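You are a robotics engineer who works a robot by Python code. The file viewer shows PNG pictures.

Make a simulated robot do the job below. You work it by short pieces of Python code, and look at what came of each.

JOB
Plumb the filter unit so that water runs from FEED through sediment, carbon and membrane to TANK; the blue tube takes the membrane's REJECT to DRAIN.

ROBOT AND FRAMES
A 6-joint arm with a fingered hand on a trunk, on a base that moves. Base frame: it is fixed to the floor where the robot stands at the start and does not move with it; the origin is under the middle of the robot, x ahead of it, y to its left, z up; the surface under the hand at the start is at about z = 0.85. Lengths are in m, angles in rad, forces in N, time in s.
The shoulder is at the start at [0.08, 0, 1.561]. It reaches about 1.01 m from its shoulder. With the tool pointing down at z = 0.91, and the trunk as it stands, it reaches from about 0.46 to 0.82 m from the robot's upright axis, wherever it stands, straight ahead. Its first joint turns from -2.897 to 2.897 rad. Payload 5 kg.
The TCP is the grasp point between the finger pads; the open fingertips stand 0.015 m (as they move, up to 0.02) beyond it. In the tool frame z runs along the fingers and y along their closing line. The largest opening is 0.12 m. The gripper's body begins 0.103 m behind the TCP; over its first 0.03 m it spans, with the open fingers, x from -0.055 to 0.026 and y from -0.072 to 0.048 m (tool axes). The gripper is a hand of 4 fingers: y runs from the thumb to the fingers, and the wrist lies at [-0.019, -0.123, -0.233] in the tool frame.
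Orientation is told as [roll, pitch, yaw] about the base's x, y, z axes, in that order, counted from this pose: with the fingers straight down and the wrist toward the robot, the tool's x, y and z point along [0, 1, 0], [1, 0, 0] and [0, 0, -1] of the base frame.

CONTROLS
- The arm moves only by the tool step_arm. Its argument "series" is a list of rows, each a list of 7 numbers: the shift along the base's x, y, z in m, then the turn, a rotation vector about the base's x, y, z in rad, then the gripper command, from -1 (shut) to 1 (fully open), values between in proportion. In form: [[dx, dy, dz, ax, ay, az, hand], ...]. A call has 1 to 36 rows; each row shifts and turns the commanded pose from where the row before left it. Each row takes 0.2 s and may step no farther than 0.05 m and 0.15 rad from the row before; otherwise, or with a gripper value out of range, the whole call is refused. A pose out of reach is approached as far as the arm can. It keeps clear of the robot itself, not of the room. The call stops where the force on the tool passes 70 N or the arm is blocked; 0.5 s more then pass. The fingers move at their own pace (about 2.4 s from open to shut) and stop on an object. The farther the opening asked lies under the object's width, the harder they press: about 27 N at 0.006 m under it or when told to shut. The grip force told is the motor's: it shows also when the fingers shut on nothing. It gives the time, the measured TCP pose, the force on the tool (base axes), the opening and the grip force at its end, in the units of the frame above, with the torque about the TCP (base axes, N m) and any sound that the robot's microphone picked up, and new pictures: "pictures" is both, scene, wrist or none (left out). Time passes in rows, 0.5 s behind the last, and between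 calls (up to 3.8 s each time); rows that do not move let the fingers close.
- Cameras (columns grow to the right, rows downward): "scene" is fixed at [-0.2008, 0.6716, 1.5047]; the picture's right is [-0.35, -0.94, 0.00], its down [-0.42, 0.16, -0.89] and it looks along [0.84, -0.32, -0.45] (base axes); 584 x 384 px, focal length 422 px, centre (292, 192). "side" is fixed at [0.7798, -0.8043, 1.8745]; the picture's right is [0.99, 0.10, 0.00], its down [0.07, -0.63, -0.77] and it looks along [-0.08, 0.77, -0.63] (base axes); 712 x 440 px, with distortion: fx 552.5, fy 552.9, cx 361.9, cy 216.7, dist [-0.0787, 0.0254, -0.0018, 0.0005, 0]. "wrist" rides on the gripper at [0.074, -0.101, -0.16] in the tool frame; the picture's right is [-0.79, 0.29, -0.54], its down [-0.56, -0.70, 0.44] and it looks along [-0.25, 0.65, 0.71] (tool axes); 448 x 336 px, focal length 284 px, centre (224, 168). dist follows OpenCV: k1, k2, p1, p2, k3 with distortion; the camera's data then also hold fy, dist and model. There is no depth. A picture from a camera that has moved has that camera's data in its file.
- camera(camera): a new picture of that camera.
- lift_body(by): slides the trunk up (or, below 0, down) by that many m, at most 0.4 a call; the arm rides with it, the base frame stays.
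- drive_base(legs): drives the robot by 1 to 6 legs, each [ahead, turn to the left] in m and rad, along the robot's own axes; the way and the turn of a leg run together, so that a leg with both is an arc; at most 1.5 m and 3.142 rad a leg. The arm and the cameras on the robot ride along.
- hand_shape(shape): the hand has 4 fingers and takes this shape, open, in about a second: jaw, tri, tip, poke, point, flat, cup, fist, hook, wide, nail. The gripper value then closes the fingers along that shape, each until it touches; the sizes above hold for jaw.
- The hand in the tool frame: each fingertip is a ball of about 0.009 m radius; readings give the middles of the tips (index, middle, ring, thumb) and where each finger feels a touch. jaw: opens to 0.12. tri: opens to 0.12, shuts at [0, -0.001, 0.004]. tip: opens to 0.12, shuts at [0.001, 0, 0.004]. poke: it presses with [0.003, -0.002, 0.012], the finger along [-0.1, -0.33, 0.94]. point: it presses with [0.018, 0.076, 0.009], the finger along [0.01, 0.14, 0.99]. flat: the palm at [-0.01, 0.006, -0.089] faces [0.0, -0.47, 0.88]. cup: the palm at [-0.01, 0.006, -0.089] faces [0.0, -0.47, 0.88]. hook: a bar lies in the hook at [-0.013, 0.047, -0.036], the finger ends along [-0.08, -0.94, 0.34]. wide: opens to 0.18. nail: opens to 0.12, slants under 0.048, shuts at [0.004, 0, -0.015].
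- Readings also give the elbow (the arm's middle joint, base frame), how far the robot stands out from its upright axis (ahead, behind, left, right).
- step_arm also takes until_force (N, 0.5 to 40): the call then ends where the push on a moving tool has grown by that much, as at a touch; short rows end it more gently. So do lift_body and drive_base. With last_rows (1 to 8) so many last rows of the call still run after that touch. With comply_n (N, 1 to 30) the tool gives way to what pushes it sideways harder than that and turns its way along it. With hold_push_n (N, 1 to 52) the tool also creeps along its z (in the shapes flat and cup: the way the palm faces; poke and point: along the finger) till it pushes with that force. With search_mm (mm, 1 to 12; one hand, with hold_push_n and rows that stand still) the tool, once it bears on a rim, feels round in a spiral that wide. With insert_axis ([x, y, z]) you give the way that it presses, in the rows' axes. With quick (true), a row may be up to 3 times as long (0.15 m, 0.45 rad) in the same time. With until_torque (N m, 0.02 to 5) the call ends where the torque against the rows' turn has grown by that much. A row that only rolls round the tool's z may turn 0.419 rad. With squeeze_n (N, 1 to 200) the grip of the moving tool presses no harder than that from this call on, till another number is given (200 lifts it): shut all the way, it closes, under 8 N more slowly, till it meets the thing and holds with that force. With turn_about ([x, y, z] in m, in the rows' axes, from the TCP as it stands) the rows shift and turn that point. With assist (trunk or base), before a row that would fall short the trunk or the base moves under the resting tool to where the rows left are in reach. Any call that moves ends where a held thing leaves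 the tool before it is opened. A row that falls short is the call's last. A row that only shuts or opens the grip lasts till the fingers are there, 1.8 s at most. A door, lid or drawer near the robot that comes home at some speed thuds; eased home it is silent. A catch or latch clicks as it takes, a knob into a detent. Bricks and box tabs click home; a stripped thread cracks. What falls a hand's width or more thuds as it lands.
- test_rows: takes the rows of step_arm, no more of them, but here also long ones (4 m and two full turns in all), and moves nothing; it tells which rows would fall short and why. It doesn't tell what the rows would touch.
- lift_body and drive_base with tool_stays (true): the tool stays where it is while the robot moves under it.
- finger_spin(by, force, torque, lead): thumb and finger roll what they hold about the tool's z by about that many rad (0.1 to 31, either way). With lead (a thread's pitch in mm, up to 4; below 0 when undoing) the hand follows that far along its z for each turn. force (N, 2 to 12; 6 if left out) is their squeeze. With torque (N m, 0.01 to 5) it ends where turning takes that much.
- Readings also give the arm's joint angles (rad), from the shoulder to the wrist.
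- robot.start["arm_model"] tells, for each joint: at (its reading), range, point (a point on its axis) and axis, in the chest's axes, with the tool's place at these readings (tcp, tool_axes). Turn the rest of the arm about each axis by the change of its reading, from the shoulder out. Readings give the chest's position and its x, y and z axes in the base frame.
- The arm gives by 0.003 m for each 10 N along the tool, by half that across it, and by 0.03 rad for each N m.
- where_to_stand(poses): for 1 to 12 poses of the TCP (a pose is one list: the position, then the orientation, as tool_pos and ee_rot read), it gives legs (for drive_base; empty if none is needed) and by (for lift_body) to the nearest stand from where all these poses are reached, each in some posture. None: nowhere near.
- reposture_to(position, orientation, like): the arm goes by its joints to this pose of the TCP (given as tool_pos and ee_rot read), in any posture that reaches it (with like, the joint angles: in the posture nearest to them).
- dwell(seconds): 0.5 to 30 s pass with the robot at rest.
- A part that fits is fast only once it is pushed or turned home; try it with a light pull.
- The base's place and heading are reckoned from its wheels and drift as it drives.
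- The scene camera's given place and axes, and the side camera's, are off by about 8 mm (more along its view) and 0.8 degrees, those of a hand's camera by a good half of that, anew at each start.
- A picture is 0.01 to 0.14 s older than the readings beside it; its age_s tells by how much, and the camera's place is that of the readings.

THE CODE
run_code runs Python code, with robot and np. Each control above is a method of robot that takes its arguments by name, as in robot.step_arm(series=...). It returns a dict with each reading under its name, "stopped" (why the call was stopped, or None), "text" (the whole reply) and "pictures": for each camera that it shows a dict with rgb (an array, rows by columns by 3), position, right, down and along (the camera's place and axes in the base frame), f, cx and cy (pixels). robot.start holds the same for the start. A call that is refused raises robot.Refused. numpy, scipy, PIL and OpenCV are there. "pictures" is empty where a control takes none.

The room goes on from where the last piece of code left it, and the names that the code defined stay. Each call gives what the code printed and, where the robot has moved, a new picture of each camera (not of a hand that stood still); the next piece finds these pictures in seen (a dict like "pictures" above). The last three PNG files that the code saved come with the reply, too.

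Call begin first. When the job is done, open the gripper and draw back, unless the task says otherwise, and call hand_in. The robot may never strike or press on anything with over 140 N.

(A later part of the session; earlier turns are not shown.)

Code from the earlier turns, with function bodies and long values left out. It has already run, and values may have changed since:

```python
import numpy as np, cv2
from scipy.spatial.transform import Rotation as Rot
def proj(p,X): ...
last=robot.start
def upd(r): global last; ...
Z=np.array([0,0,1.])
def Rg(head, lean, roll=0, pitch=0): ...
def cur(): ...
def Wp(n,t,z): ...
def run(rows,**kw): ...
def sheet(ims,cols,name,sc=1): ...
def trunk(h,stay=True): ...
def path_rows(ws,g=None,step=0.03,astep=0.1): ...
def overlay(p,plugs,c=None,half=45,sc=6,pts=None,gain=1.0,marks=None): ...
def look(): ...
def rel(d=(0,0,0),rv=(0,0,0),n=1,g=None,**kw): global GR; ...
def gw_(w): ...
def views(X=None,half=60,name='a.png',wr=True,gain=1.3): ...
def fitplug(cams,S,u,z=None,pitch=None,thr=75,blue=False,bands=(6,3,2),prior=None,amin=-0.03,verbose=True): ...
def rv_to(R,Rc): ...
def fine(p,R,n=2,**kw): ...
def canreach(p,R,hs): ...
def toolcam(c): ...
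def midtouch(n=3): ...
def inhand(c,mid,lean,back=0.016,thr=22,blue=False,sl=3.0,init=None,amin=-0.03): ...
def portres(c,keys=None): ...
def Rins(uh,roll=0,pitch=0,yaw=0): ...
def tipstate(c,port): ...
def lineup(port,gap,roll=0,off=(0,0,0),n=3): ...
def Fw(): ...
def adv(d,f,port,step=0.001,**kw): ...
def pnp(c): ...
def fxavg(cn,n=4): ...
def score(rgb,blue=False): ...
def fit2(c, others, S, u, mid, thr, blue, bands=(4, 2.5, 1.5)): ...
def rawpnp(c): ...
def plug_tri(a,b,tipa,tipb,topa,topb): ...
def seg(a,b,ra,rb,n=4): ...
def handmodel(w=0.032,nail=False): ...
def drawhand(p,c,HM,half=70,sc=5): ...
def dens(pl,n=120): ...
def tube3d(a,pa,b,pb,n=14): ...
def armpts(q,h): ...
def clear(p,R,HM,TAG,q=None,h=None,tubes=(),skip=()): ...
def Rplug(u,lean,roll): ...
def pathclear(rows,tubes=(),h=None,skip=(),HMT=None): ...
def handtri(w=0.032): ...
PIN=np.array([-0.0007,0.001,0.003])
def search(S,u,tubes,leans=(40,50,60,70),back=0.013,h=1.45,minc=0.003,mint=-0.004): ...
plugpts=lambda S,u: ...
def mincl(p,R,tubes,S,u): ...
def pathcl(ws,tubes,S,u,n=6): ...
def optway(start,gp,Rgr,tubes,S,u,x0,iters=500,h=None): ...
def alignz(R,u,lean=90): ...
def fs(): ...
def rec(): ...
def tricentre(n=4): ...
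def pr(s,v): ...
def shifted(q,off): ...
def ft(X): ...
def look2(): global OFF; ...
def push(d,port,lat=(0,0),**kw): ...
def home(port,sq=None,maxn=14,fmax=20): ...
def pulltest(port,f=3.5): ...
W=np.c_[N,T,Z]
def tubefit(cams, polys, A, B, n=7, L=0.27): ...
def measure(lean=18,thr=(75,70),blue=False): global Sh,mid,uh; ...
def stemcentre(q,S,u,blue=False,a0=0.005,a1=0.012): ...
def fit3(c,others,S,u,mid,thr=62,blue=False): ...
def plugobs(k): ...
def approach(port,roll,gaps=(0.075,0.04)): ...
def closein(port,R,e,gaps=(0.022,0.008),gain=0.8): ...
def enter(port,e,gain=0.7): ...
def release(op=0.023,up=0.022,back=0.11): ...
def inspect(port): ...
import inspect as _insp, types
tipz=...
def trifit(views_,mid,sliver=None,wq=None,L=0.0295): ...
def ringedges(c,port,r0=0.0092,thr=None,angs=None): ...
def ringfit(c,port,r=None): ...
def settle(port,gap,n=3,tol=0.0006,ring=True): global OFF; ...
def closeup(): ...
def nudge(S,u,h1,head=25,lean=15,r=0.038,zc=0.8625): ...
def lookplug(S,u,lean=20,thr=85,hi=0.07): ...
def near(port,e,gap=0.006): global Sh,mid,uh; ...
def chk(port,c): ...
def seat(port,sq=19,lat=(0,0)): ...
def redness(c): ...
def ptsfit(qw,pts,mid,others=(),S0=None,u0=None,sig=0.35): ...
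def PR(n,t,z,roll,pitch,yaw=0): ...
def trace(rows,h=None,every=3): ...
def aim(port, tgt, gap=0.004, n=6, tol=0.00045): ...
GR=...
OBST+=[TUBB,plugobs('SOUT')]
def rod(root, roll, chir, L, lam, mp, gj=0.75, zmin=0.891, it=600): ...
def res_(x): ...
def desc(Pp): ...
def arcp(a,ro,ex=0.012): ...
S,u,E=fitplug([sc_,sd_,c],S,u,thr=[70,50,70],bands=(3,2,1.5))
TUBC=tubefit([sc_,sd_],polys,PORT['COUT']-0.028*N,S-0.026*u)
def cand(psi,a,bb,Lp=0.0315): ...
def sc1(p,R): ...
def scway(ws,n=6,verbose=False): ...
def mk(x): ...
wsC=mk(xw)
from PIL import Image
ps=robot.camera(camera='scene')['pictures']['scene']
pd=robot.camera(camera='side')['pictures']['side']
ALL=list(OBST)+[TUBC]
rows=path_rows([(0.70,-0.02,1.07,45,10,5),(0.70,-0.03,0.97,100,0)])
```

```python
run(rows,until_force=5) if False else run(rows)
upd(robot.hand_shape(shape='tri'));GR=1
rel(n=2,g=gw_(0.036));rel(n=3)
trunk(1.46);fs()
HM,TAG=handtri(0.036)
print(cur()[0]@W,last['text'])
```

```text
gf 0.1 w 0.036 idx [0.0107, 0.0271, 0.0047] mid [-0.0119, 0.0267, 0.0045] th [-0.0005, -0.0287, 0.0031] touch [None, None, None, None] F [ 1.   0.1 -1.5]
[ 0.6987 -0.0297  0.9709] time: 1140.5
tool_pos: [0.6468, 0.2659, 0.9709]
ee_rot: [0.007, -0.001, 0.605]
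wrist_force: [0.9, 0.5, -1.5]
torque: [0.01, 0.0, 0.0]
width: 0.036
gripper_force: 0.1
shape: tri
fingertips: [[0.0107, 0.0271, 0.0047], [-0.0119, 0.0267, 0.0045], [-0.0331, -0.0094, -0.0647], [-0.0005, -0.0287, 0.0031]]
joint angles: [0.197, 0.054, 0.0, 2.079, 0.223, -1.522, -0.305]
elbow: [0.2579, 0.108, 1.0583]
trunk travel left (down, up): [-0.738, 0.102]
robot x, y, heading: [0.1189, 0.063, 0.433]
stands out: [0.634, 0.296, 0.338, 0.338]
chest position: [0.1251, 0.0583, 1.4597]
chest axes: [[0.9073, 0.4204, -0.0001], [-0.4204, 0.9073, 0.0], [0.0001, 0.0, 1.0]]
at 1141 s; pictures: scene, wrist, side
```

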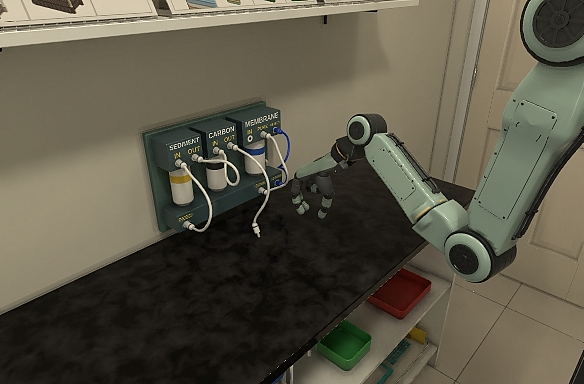

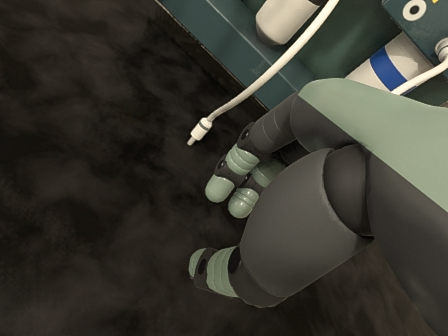

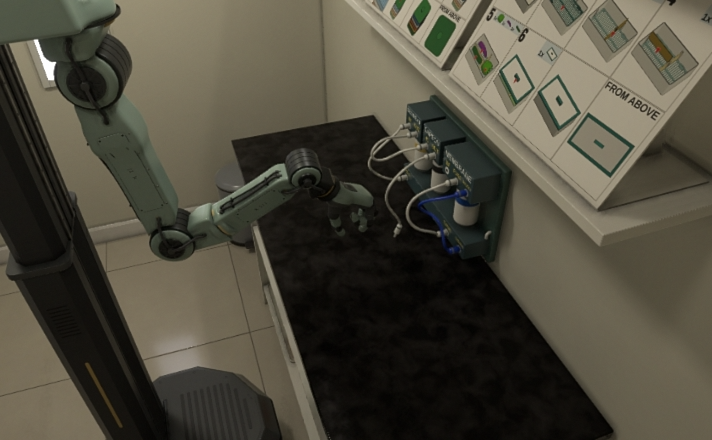

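```python
scway(wsC,verbose=True)
rows=path_rows(wsC,step=0.012,astep=0.06);print(pathclear(rows,OBST));trace(rows,every=4)
c=look();sc_=fxavg('scene',3);sd=fxavg('side',3)
S1,u1,E=fitplug([c,sc_,sd],S,u,thr=[70,70,70],prior=tipz)
sheet([overlay(p,[(S1,u1)],c=proj(p,S1),half=h,sc=s) for p,h,s in ((c,30,8),(sc_,15,16),(sd,15,16))],3,'a.png')
```

```text
[ 0.734 -0.028  0.922] 0.0304 ['0.057 table:mid', '0.042 palm', '0.030 idx', '0.094 idx']
[ 0.748 -0.026  0.915] 0.0198 ['0.049 table:mid', '0.027 palm', '0.020 idx', '0.079 idx']
[ 0.762 -0.025  0.907] 0.0112 ['0.041 table:mid', '0.014 palm', '0.011 idx', '0.064 idx']
[ 0.776 -0.023  0.899] 0.0070 ['0.033 table:mid', '0.003 palm', '0.007 idx', '0.049 idx']
[ 0.789 -0.021  0.891] 0.0067 ['0.025 table:mid', '-0.004 palm', '0.007 idx', '0.036 idx']
[ 0.803 -0.019  0.884] 0.0070 ['0.016 table:mid', '-0.005 palm', '0.009 idx', '0.025 idx']
[ 0.811 -0.017  0.883] 0.0063 ['0.016 table:mid', '-0.006 palm', '0.008 idx', '0.020 idx']
[ 0.819 -0.014  0.883] 0.0075 ['0.016 table:mid', '-0.005 palm', '0.008 idx', '0.016 idx']
[ 0.827 -0.012  0.882] 0.0067 ['0.015 table:mid', '-0.005 palm', '0.008 idx', '0.012 idx']
[ 0.835 -0.01   0.882] 0.0066 ['0.015 table:mid', '-0.005 palm', '0.010 idx', '0.011 idx']
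[ 0.843 -0.007  0.882] 0.0066 ['0.015 table:mid', '-0.005 palm', '0.014 idx', '0.011 idx']
[ 0.85  -0.005  0.881] 0.0081 ['0.014 table:mid', '-0.004 palm', '0.015 palm', '0.014 idx']
[ 0.854 -0.002  0.887] 0.0068 ['0.020 table:mid', '-0.005 palm', '0.014 th', '0.011 idx']
[0.857 0.001 0.892] 0.0067 ['0.023 bar:mid', '-0.005 palm', '0.012 th', '0.011 idx']
[0.861 0.005 0.898] 0.0085 ['0.020 bar:mid', '-0.003 palm', '0.010 palm', '0.013 idx']
[0.864 0.008 0.904] 0.0079 ['0.017 bar:mid', '-0.000 palm', '0.008 palm', '0.016 idx']
[0.868 0.011 0.909] 0.0058 ['0.014 bar:mid', '0.002 wrist', '0.006 palm', '0.021 idx']
[0.871 0.014 0.915] 0.0038 ['0.010 bar:ring', '0.003 wrist', '0.004 palm', '0.025 th']
[0.867 0.016 0.91 ] 0.0048 ['0.013 bar:ring', '-0.000 wrist', '0.005 palm', '0.021 idx']
[0.864 0.017 0.905] 0.0060 ['0.015 bar:ring', '-0.003 wrist', '0.006 palm', '0.015 idx']
[0.86  0.019 0.9  ] 0.0063 ['0.018 bar:ring', '-0.006 wrist', '0.007 palm', '0.011 idx']
[0.856 0.02  0.895] 0.0033 ['0.021 bar:ring', '-0.008 wrist', '0.008 palm', '0.007 idx']
[0.852 0.021 0.89 ] 0.0020 ['0.023 bar:ring', '-0.010 wrist', '0.008 palm', '0.007 idx']
[0.849 0.023 0.885] 0.0005 ['0.018 table:mid', '-0.012 wrist', '0.008 palm', '0.008 idx']
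  rows 28 env 0.010 bar:ring@22 tube -0.012 wrist@27 margin 0.52 [ 0.15  0.55  1.1   0.53 -1.36 -0.93]
True
0 [ 0.704 -0.03   0.961] [ 0.19  0.06  2.04  0.22 -1.49 -0.31] dq 0.04
4 [ 0.729 -0.029  0.925] [ 0.18  0.09  1.89  0.22 -1.38 -0.32] dq 0.04
8 [ 0.766 -0.024  0.904] [ 0.17  0.18  1.72  0.23 -1.32 -0.27] dq 0.04
12 [ 0.803 -0.019  0.884] [ 0.16  0.27  1.54  0.25 -1.25 -0.23] dq 0.05
16 [ 0.841 -0.008  0.882] [ 0.13  0.37  1.38  0.27 -1.21 -0.31] dq 0.04
20 [0.863 0.007 0.902] [ 0.13  0.47  1.29  0.35 -1.26 -0.5 ] dq 0.05
24 [0.862 0.018 0.903] [ 0.14  0.52  1.2   0.45 -1.32 -0.74] dq 0.07
27 [0.849 0.023 0.885] [ 0.15  0.55  1.1   0.53 -1.36 -0.93] dq 0.07
fit n [129, 73, 58] rms 0.34 S [0.8487 0.0277 0.8658] head -172.8 pitch -66.9
at 1141 s; pictures: a.png
```

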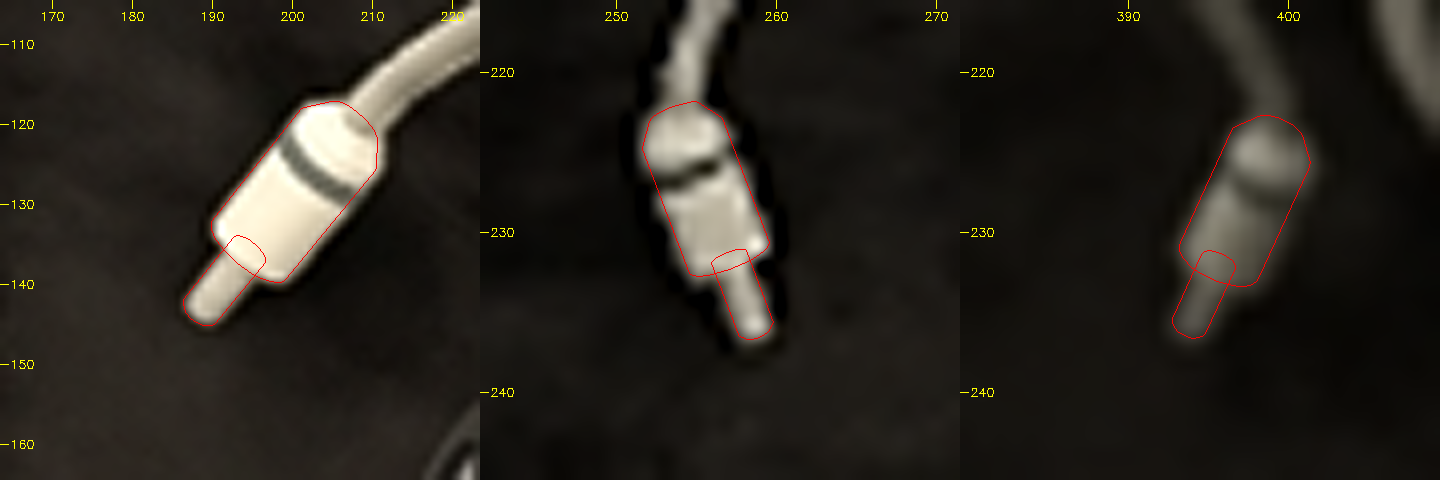

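```python
S,u=S1,u1
rows=path_rows(wsC[:2],step=0.012,astep=0.06)
run(rows,until_force=3);fs();print(cur()[0]@W)
views(S+Z*0.06,half=50)
```

```text
gf 0.0 w 0.036 idx [0.0107, 0.0271, 0.0047] mid [-0.0119, 0.0267, 0.0045] th [-0.0005, -0.0287, 0.0031] touch [None, None, None, None] F [0.4 0.5 0.3]
[ 0.8038 -0.0196  0.8823]
at 1147 s; pictures: scene, wrist, side, a.png
```

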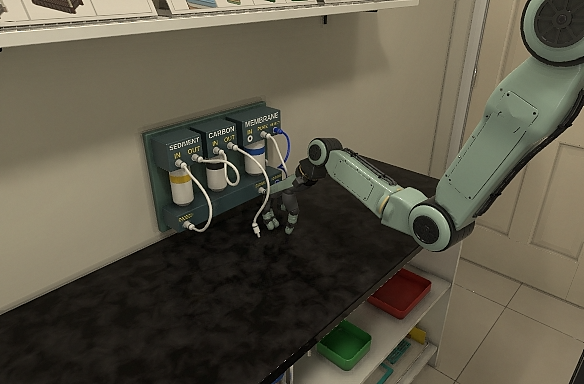

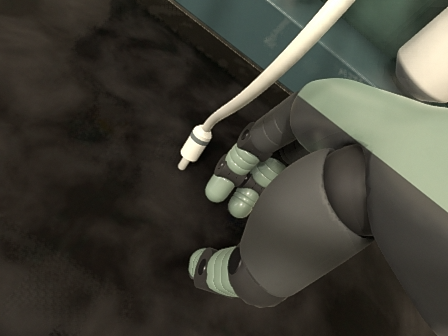

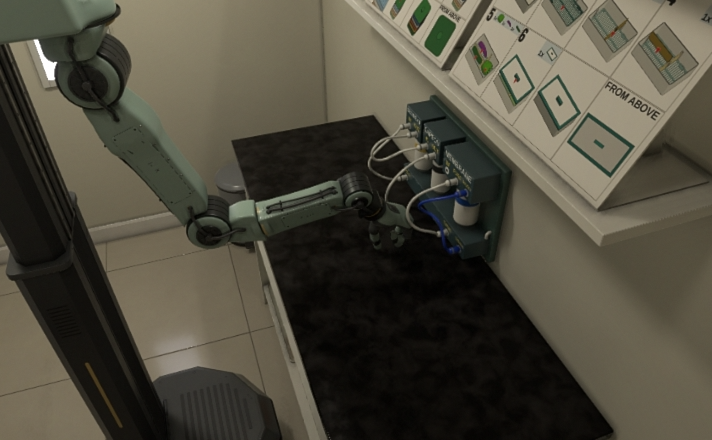

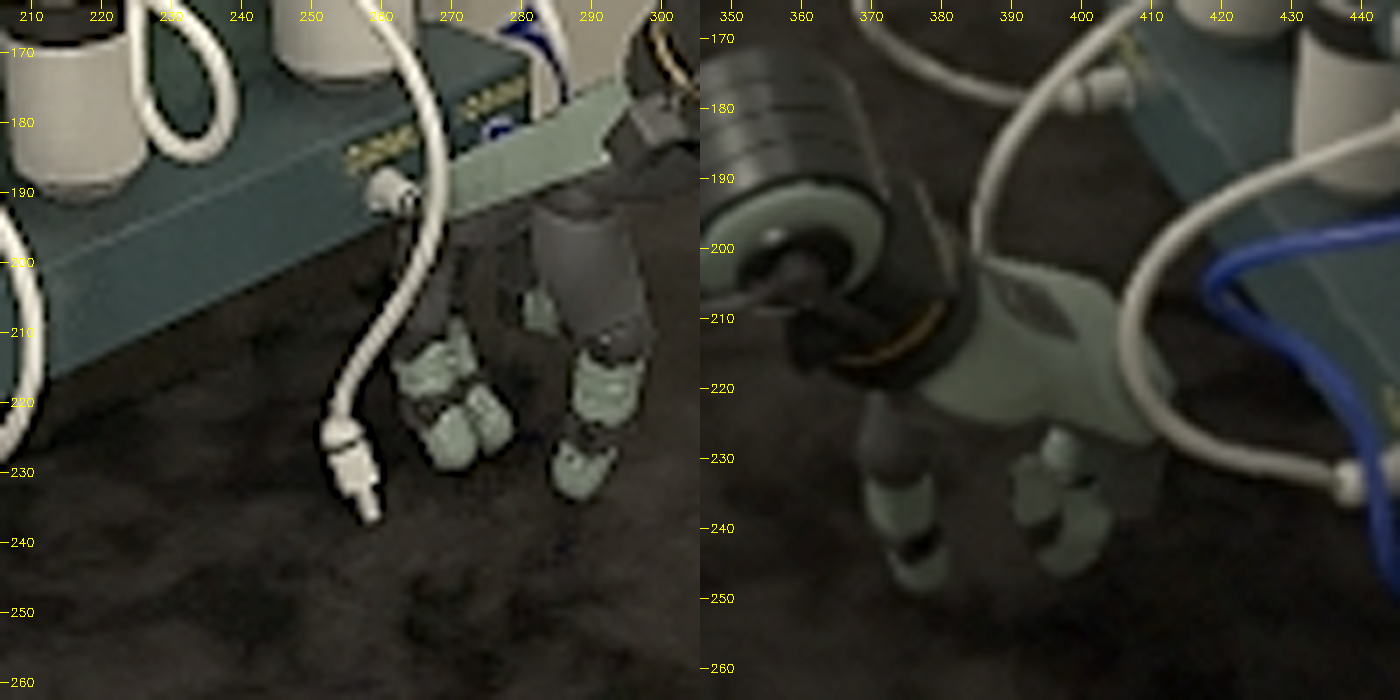

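```python
rows=path_rows(wsC[2:3],step=0.01,astep=0.05)
run(rows,until_force=3);fs();print(cur()[0]@W)
c=look();sc_=fxavg('scene',3)
S1,u1,E=fitplug([c,sc_],S,u,thr=[70,70],prior=tipz)
views(S+Z*0.06,half=50)
Image.fromarray(overlay(c,[(S1,u1)],c=(200,190),half=90,sc=4)).save('b.png')
```

```text
gf 0.2 w 0.036 idx [0.0107, 0.0271, 0.0047] mid [-0.0119, 0.0267, 0.0045] th [-0.0005, -0.0287, 0.0031] touch [None, None, None, None] F [0.1 0.9 1.1]
[ 0.8504 -0.0037  0.8819]
fit n [209, 78] rms 0.31 S [0.8498 0.0272 0.8669] head -172.6 pitch -66.4
at 1149 s; pictures: scene, wrist, side, a.png, b.png
```

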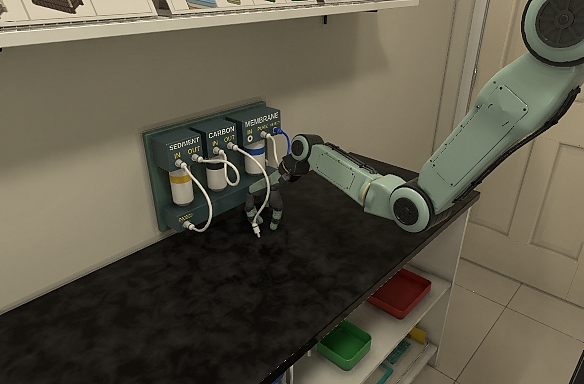

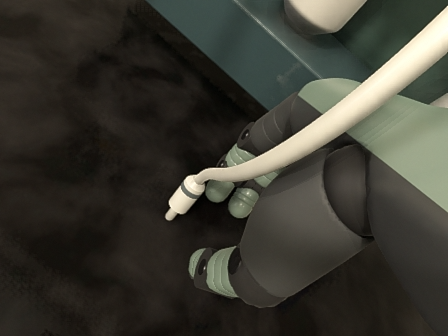

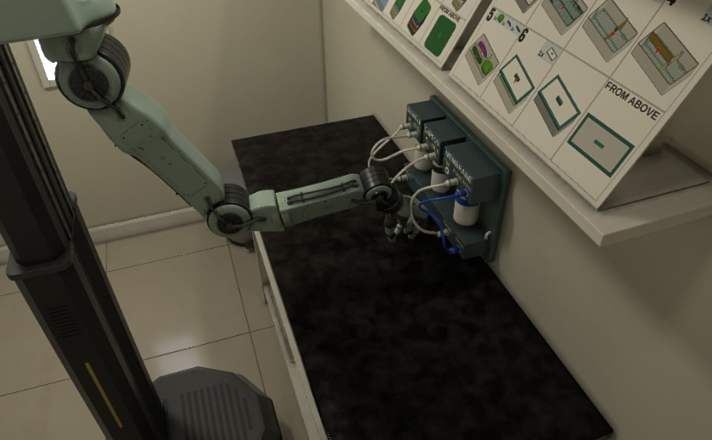

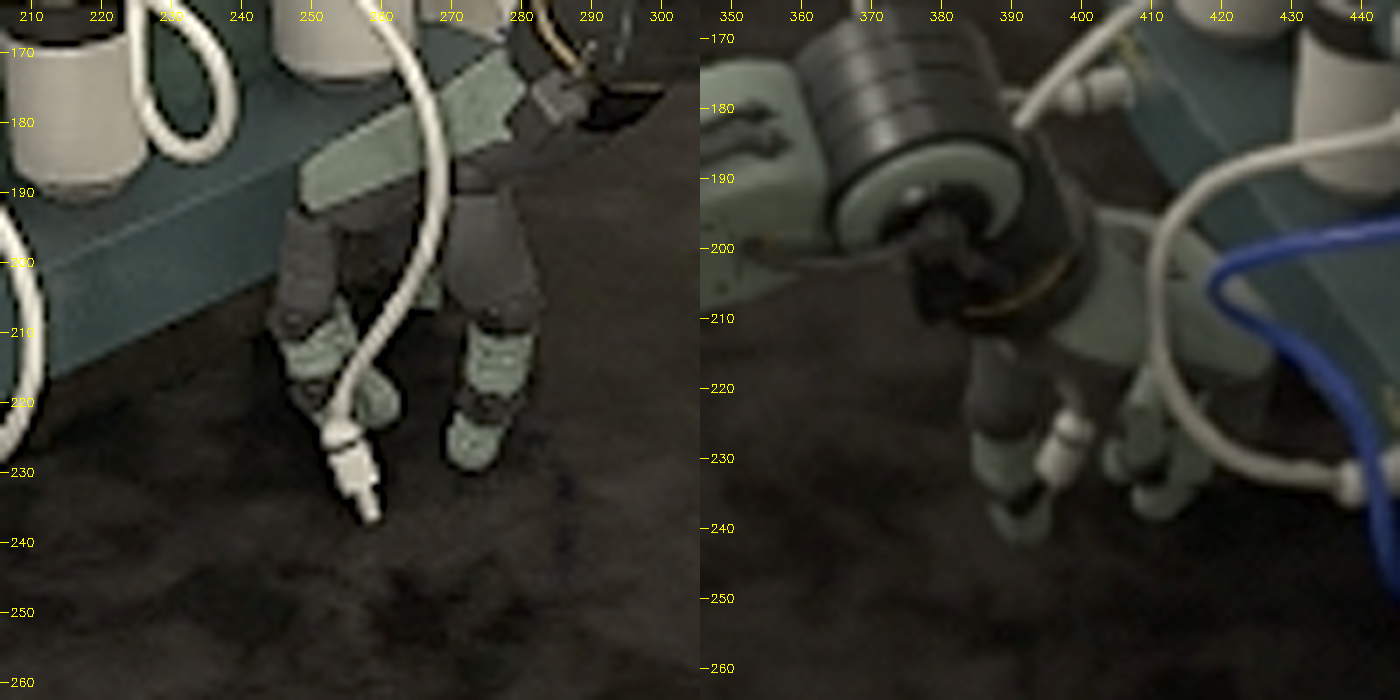

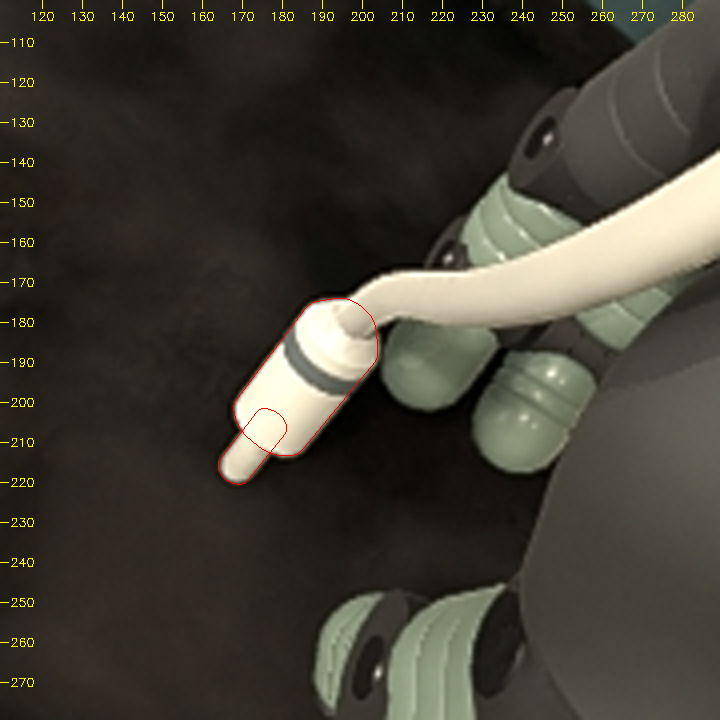

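```python
S,u=S1,u1;tip0=S+0.015*u;print(tip0@W)
PP=np.array([S-u*s for s in np.linspace(0,0.025,6)]);print(len(PP))
for psi,a,bb in [(135,6,-2),(130,4,-2),(125,4,0),(120,2,0),(140,6,-2),(135,2,0),(135,0,0)]:
    g_,R_,ln,dy,uf=cand(psi,a,bb);v,d=sc1(g_,R_);print(psi,a,bb,np.round(g_@W,4),'ln %.1f dy %.1f'%(ln,dy),['%.3f %s'%x for x in d])
gp,Rgr,ln,dy,uf=cand(135,6,-2)
p0,Rc=cur()
pm=gp+Wp(0.008,-0.008,0.004);Rm=Rot.from_rotvec(rv_to(Rgr,Rc)*0.7).as_matrix()@Rc
scway([(p0,Rc),(pm,Rm),(gp,Rgr)],verbose=True)
```

```text
[0.8439 0.0265 0.8531]
6
135 6 -2 [0.8496 0.0217 0.8867] ln 81.3 dy -15.8 ['0.020 table:mid', '-0.012 wrist', '0.009 palm', '0.008 idx']
130 4 -2 [0.848  0.0216 0.8869] ln 81.4 dy -18.0 ['0.021 table:mid', '-0.004 wrist', '0.002 palm', '0.006 mid']
125 4 0 [0.8477 0.0226 0.8871] ln 81.5 dy -17.6 ['0.021 table:mid', '0.008 wrist', '-0.004 palm', '0.007 mid']
120 2 0 [0.846  0.0228 0.8873] ln 82.1 dy -20.0 ['0.022 table:mid', '0.018 wrist', '-0.012 palm', '0.005 mid']
140 6 -2 [0.8504 0.0214 0.8865] ln 79.9 dy -14.9 ['0.020 table:mid', '-0.018 wrist', '0.012 palm', '0.008 idx']
135 2 0 [0.8488 0.0213 0.8867] ln 77.2 dy -17.1 ['0.021 table:mid', '-0.003 wrist', '-0.001 palm', '0.007 mid']
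135 0 0 [0.8481 0.0208 0.8867] ln 75.9 dy -18.5 ['0.022 table:idx', '0.000 wrist', '-0.005 palm', '0.006 mid']
[ 0.852 -0.001  0.883] 0.0041 ['0.016 table:mid', '-0.005 palm', '0.013 palm', '0.008 idx']
[0.853 0.002 0.885] 0.0016 ['0.018 table:mid', '-0.006 palm', '0.013 palm', '0.006 idx']
[0.854 0.005 0.886] -0.0003 ['0.019 table:mid', '-0.005 wrist', '0.013 palm', '0.004 idx']
[0.855 0.008 0.888] -0.0013 ['0.021 table:mid', '-0.008 wrist', '0.013 th', '0.003 idx']
[0.856 0.011 0.889] -0.0013 ['0.022 bar:ring', '-0.011 wrist', '0.013 palm', '0.003 idx']
[0.858 0.014 0.891] -0.0009 ['0.019 bar:ring', '-0.013 wrist', '0.013 th', '0.004 idx']
[0.856 0.015 0.89 ] -0.0010 ['0.020 bar:ring', '-0.013 wrist', '0.013 th', '0.004 idx']
[0.855 0.016 0.889] -0.0011 ['0.021 bar:ring', '-0.013 wrist', '0.012 palm', '0.004 idx']
[0.854 0.018 0.889] -0.0011 ['0.022 table:mid', '-0.013 wrist', '0.011 palm', '0.005 idx']
[0.852 0.019 0.888] -0.0009 ['0.021 table:mid', '-0.013 wrist', '0.010 palm', '0.005 idx']
[0.851 0.02  0.887] -0.0008 ['0.020 table:mid', '-0.013 wrist', '0.010 palm', '0.006 idx']
[0.85  0.022 0.887] -0.0005 ['0.020 table:mid', '-0.012 wrist', '0.009 palm', '0.008 idx']
at 1149 s; pictures: none, as the robot has not moved
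```

```python
gp,Rgr,ln,dy,uf=cand(132,5,-1.5);print(gp@W,ln,dy)
p0,Rc=cur()
pm=gp+Wp(0.008,-0.007,0.007);Rm=Rot.from_rotvec(rv_to(Rgr,Rc)*0.7).as_matrix()@Rc
scway([(p0,Rc),(pm,Rm),(gp,Rgr)],verbose=True,n=4)
run(path_rows([(pm,Rm)],step=0.006,astep=0.04),until_force=3);fs();print(cur()[0]@W)
c=look();sc_=fxavg('scene',3)
views(S+Z*0.06,half=50)
Image.fromarray(overlay(c,[(S,u)],c=(200,190),half=90,sc=4)).save('b.png')
```

```text
[0.8489 0.0218 0.8868] 81.11580986330883 -16.624762940856403
[0.852 0.001 0.885] 0.0025 ['0.018 table:mid', '-0.004 palm', '0.012 palm', '0.007 idx']
[0.854 0.006 0.888] -0.0010 ['0.021 table:mid', '-0.004 palm', '0.011 palm', '0.003 idx']
[0.855 0.01  0.891] -0.0020 ['0.024 table:mid', '-0.004 wrist', '0.010 palm', '0.002 idx']
[0.857 0.015 0.894] -0.0000 ['0.022 bar:ring', '-0.006 wrist', '0.008 palm', '0.004 idx']
[0.855 0.017 0.892] -0.0005 ['0.023 bar:ring', '-0.007 wrist', '0.008 palm', '0.004 idx']
[0.853 0.018 0.89 ] 0.0001 ['0.024 table:mid', '-0.007 wrist', '0.006 palm', '0.004 idx']
[0.851 0.02  0.889] 0.0015 ['0.022 table:mid', '-0.007 wrist', '0.005 palm', '0.006 idx']
[0.849 0.022 0.887] 0.0030 ['0.020 table:mid', '-0.007 wrist', '0.004 palm', '0.007 mid']
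   gf 0.0 w 0.036 idx [0.0107, 0.0271, 0.0047] mid [-0.0119, 0.0267, 0.0045] th [-0.0005, -0.0287, 0.0031] touch [None, None, None, None] F [-0.6  0.5 -0.6]
[0.8562 0.0151 0.8924]
at 1152 s; pictures: scene, wrist, side, a.png, b.png
```

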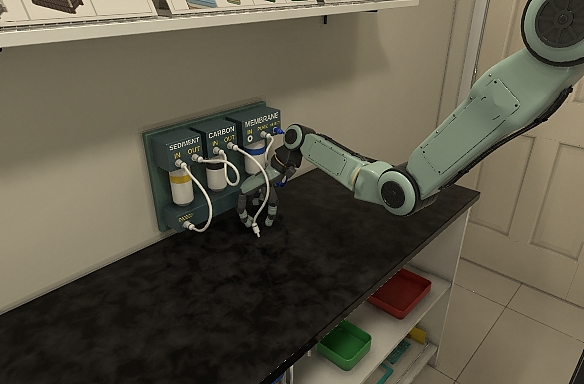

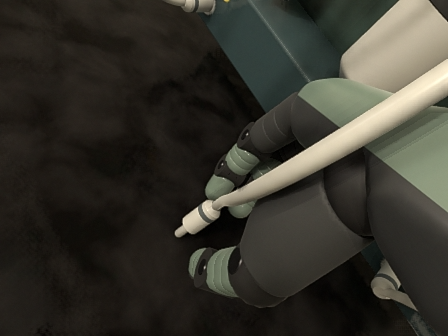

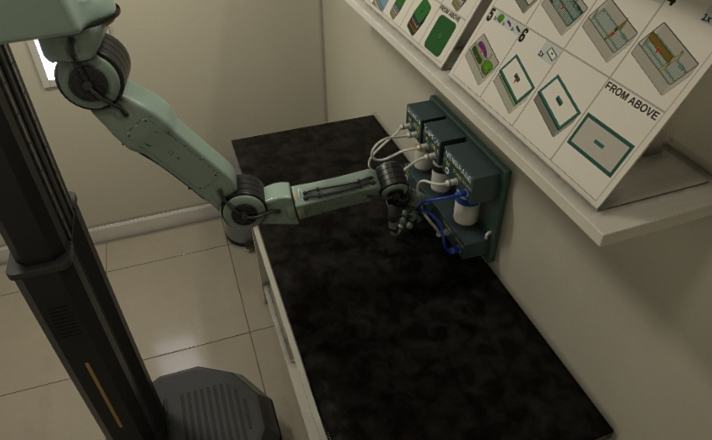

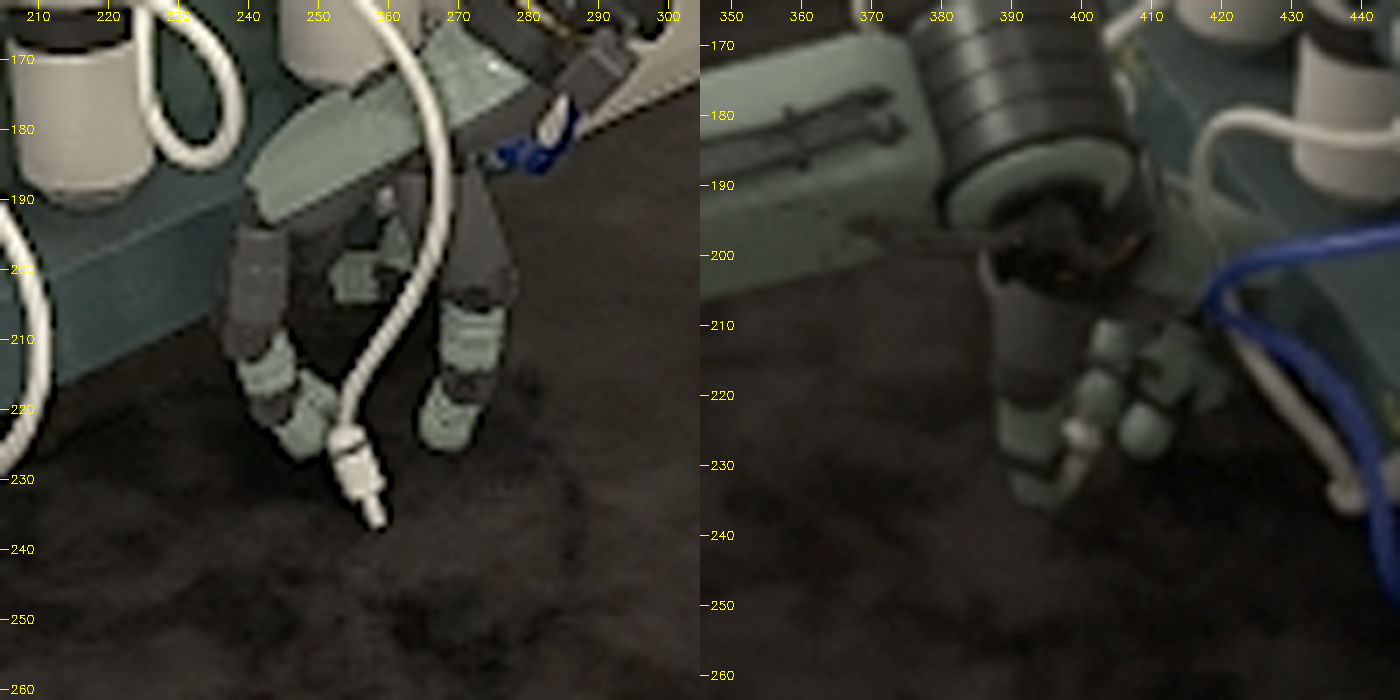

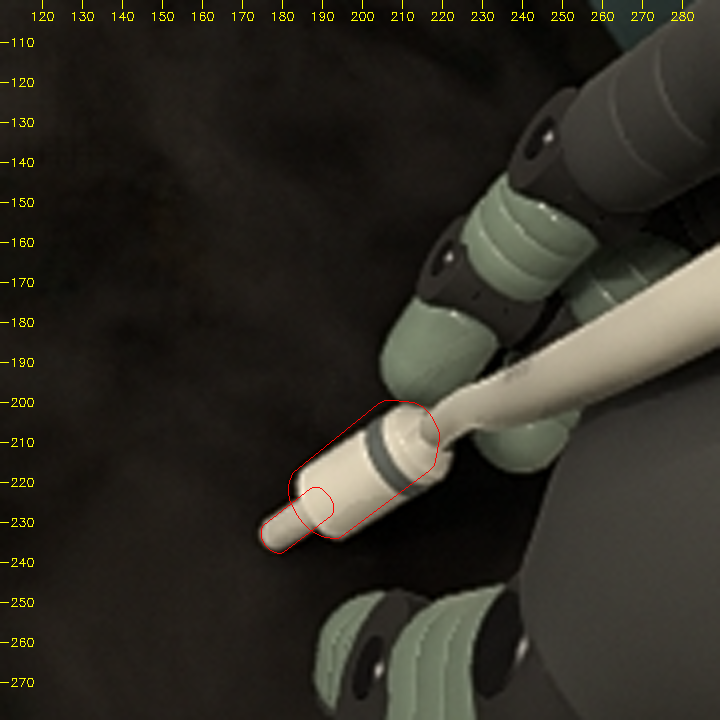

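```python
S1,u1,E=fitplug([c,sc_],S,u,thr=[70,70],prior=tipz,amin=-0.02)
S,u=S1,u1;tip0=S+0.015*u;PP=np.array([S-u*s for s in np.linspace(0,0.025,6)])
gp,Rgr,ln,dy,uf=cand(130,5,-1.5);print(tip0@W,gp@W,ln,dy)
fine(gp,Rgr,n=4,until_force=3);fs();print(cur()[0]@W)
upd(robot.dwell(seconds=0.5));c=look();sc_=fxavg('scene',3)
S1,u1,E=fitplug([c,sc_],S,u,thr=[70,70],prior=tipz,amin=-0.02)
print('tool: S',c['tR'].T@(S1-c['tp']),'u',c['tR'].T@u1,'tip',c['tR'].T@(S1+0.015*u1-c['tp']))
sheet([overlay(c,[(S1,u1)],c=(205,215),half=50,sc=7),overlay(sc_,[(S1,u1)],c=proj(sc_,S1),half=25,sc=14)],2,'b.png')
```

```text
fit n [163, 60] rms 0.22 S [0.8512 0.027  0.8653] head 178.0 pitch -60.8
[0.8439 0.0273 0.8522] [0.8508 0.0201 0.885 ] 75.0892059035135 -18.5529633880473
   gf 0.1 w 0.036 idx [0.0107, 0.0271, 0.0047] mid [-0.0119, 0.0267, 0.0045] th [-0.0005, -0.0287, 0.0031] touch [None, None, None, None] F [ 0.1  0.5 -0.6]
[0.8487 0.0176 0.8858]
fit n [155, 56] rms 0.27 S [0.8488 0.0274 0.8653] head -168.8 pitch -68.8
tool: S [0.0056 0.0061 0.0212] u [ 0.0979 -0.2735  0.9569] tip [0.0071 0.002  0.0356]
at 1154 s; pictures: scene, wrist, side, b.png
```

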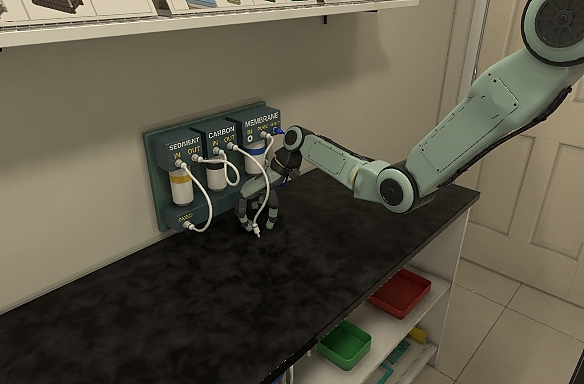

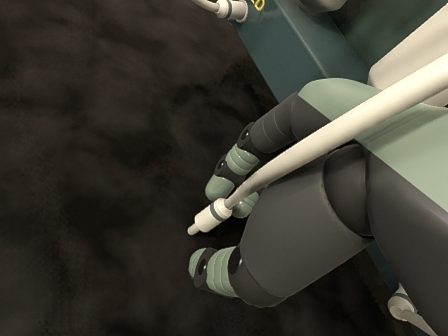

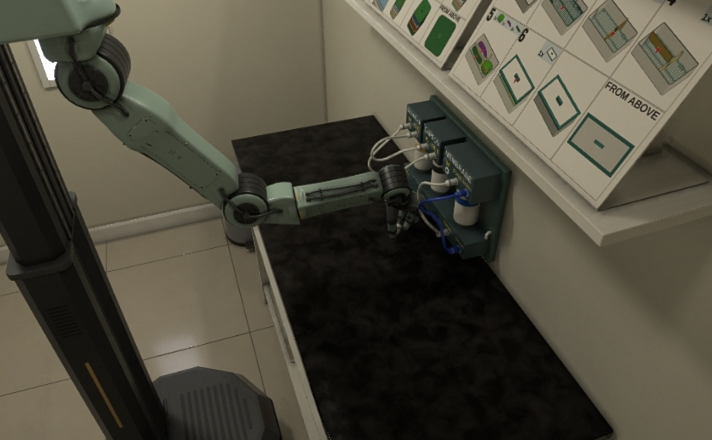

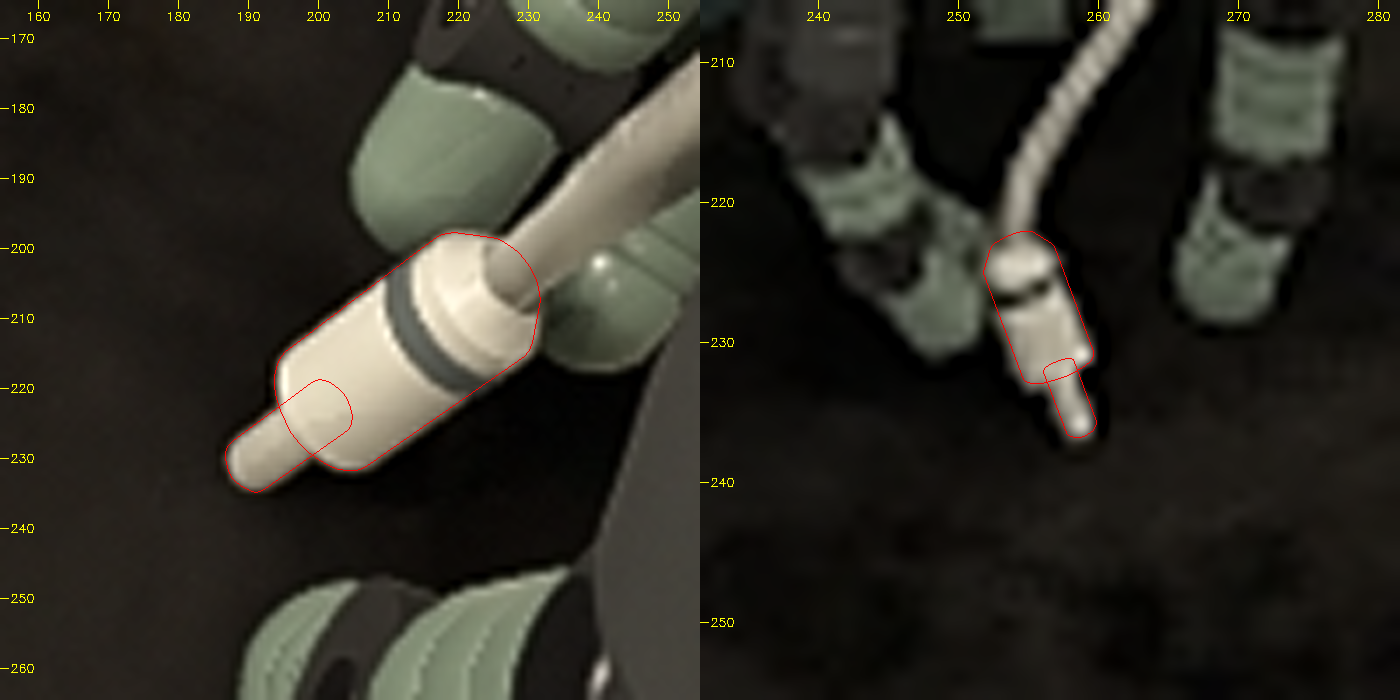

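```python
S,u=S1,u1;tip0=S+0.015*u
gp,Rgr,ln,dy,uf=cand(130,5,-1.5);print(tip0@W,gp@W,ln,dy, 'move',(gp-c['tp'])@W)
fine(gp,Rgr,n=3,until_force=3);fs();print(cur()[0]@W)
def refit():
    global c,sc_,S1,u1
    upd(robot.dwell(seconds=0.5));c=look();sc_=fxavg('scene',3)
    S1,u1,E=fitplug([c,sc_],S,u,thr=[70,70],prior=tipz,amin=-0.02)
    print('tool: S',c['tR'].T@(S1-c['tp']),'u',c['tR'].T@u1,'tip',c['tR'].T@(S1+0.015*u1-c['tp']))
    sheet([overlay(c,[(S1,u1)],c=(205,215),half=50,sc=7),overlay(sc_,[(S1,u1)],c=proj(sc_,S1),half=25,sc=14)],2,'b.png')
refit()
```

```text
[0.8435 0.0263 0.8513] [0.8473 0.0229 0.8854] 84.18049120576806 -15.627251583715346 move [-0.0022  0.0044 -0.0009]
   gf 0.0 w 0.036 idx [0.0107, 0.0271, 0.0047] mid [-0.0119, 0.0267, 0.0045] th [-0.0005, -0.0287, 0.0031] touch [None, None, None, None] F [-0.8 -0.2 -0.2]
[0.8479 0.0238 0.8851]
fit n [155, 55] rms 0.25 S [0.8475 0.0301 0.8666] head -155.7 pitch -69.7
tool: S [0.0022 0.0046 0.0181] u [ 0.0205 -0.2822  0.9591] tip [0.0025 0.0003 0.0325]
at 1156 s; pictures: scene, wrist, side, b.png
```

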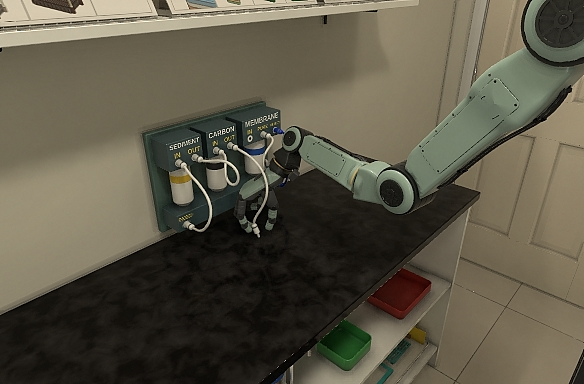

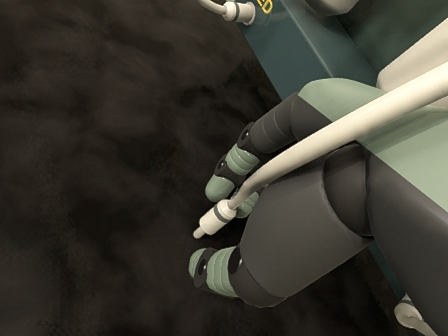

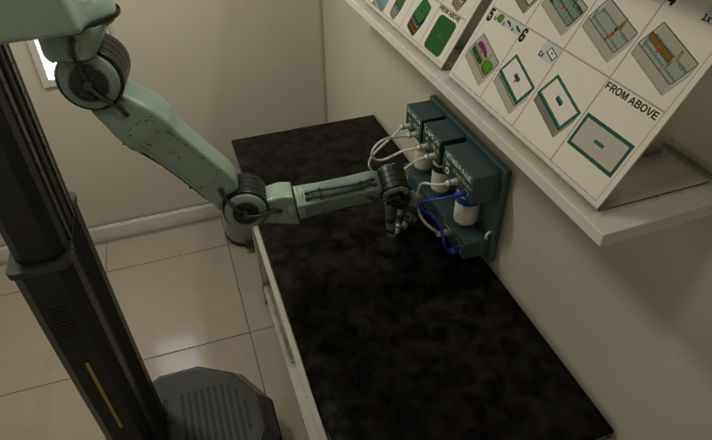

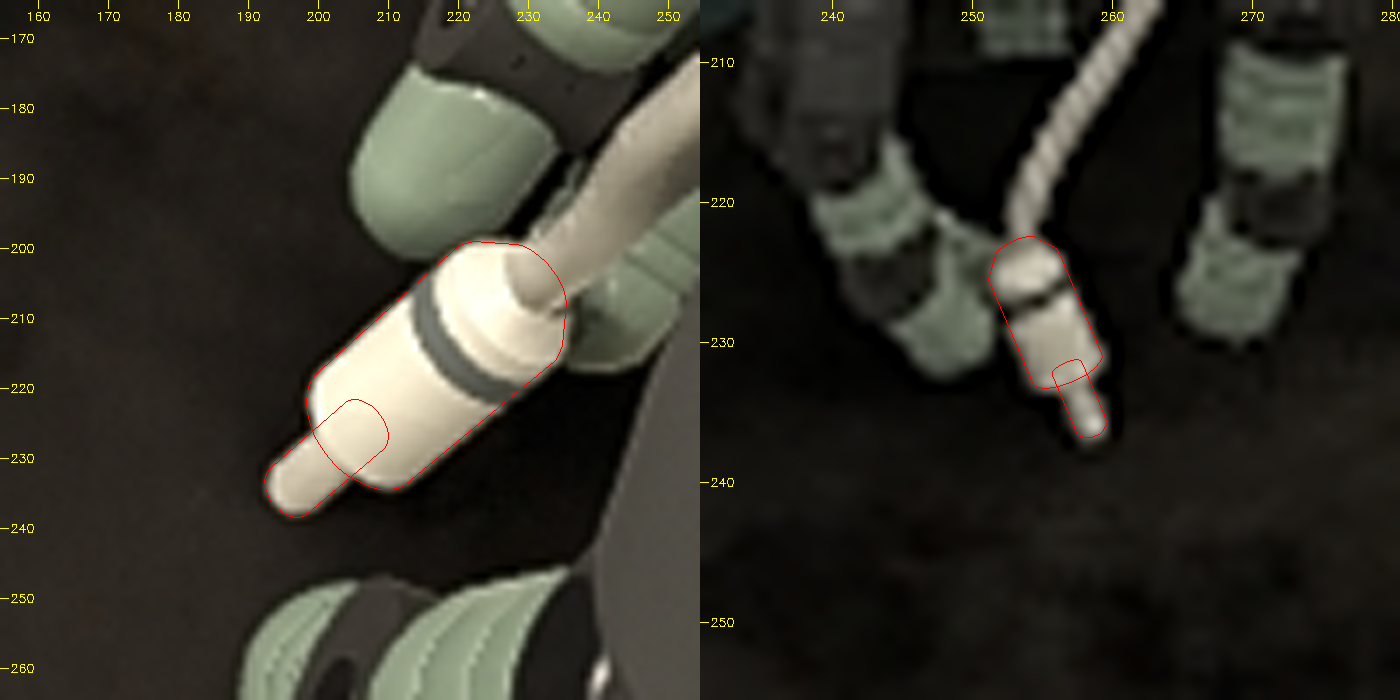

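```python
S,u=S1,u1
rel(n=2,g=gw_(0.024),squeeze_n=4);fs();refit()
```

```text
gf 0.0 w 0.0246 idx [0.0115, 0.0208, 0.0045] mid [-0.0112, 0.0194, 0.0036] th [-0.0005, -0.0223, 0.0029] touch [None, None, None, None] F [-0.3  0.1 -0.1]
fit n [149, 47] rms 0.22 S [0.847  0.0292 0.8666] head -163.7 pitch -73.4
tool: S [0.0019 0.0036 0.0181] u [ 0.0404 -0.2088  0.9771] tip [0.0025 0.0005 0.0327]
at 1157 s; pictures: scene, wrist, side, b.png
```

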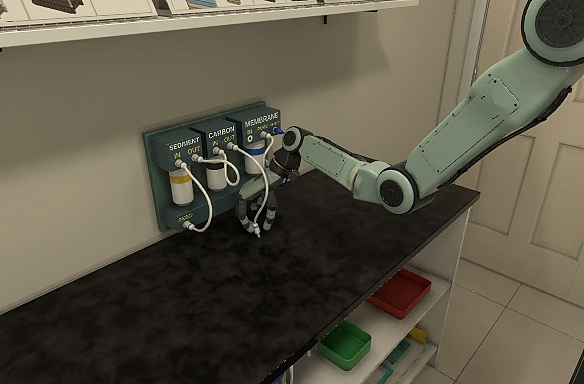

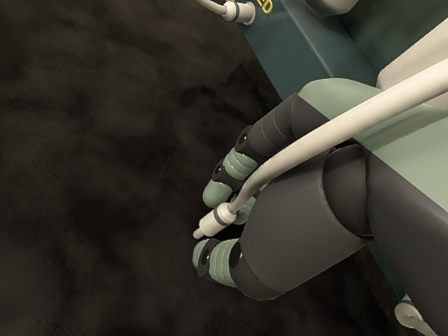

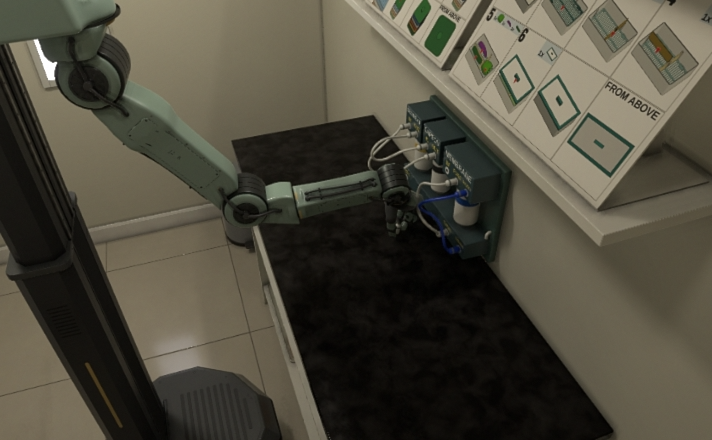

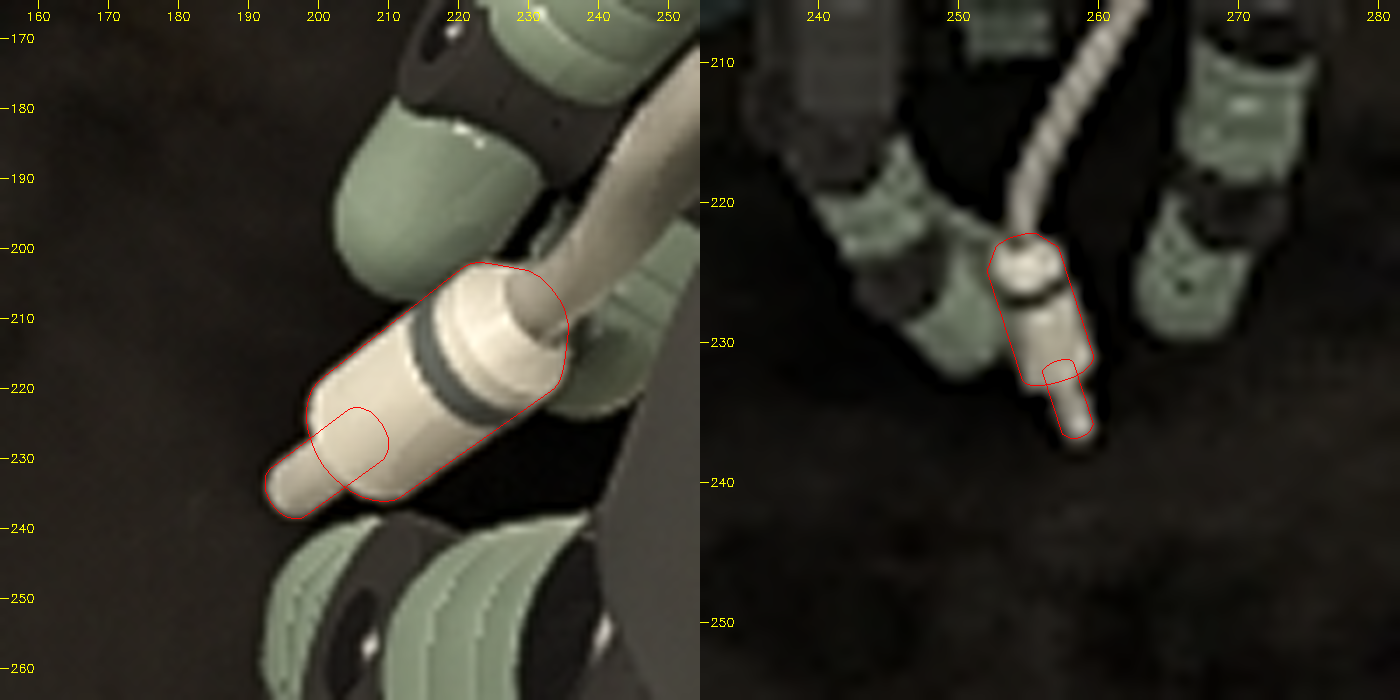

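```python
S,u=S1,u1
p,R=cur();rel(R@np.array([0.0008,-0.0005,-0.001]),n=2)
rel(n=2,g=gw_(0.016));fs();refit()
```

```text
gf 4.0 w 0.0189 idx [0.0112, 0.0174, 0.0034] mid [-0.0117, 0.0174, 0.0035] th [0.0004, -0.0143, 0.0017] touch [None, None, None, None] F [-0.4  0.2 -0.1]
fit n [70, 53] rms 0.27 S [0.8455 0.0275 0.8663] head -170.4 pitch -80.7
tool: S [0.0009 0.003  0.0194] u [ 0.0057 -0.0847  0.9964] tip [0.001  0.0017 0.0343]
at 1160 s; pictures: scene, wrist, side, b.png
```

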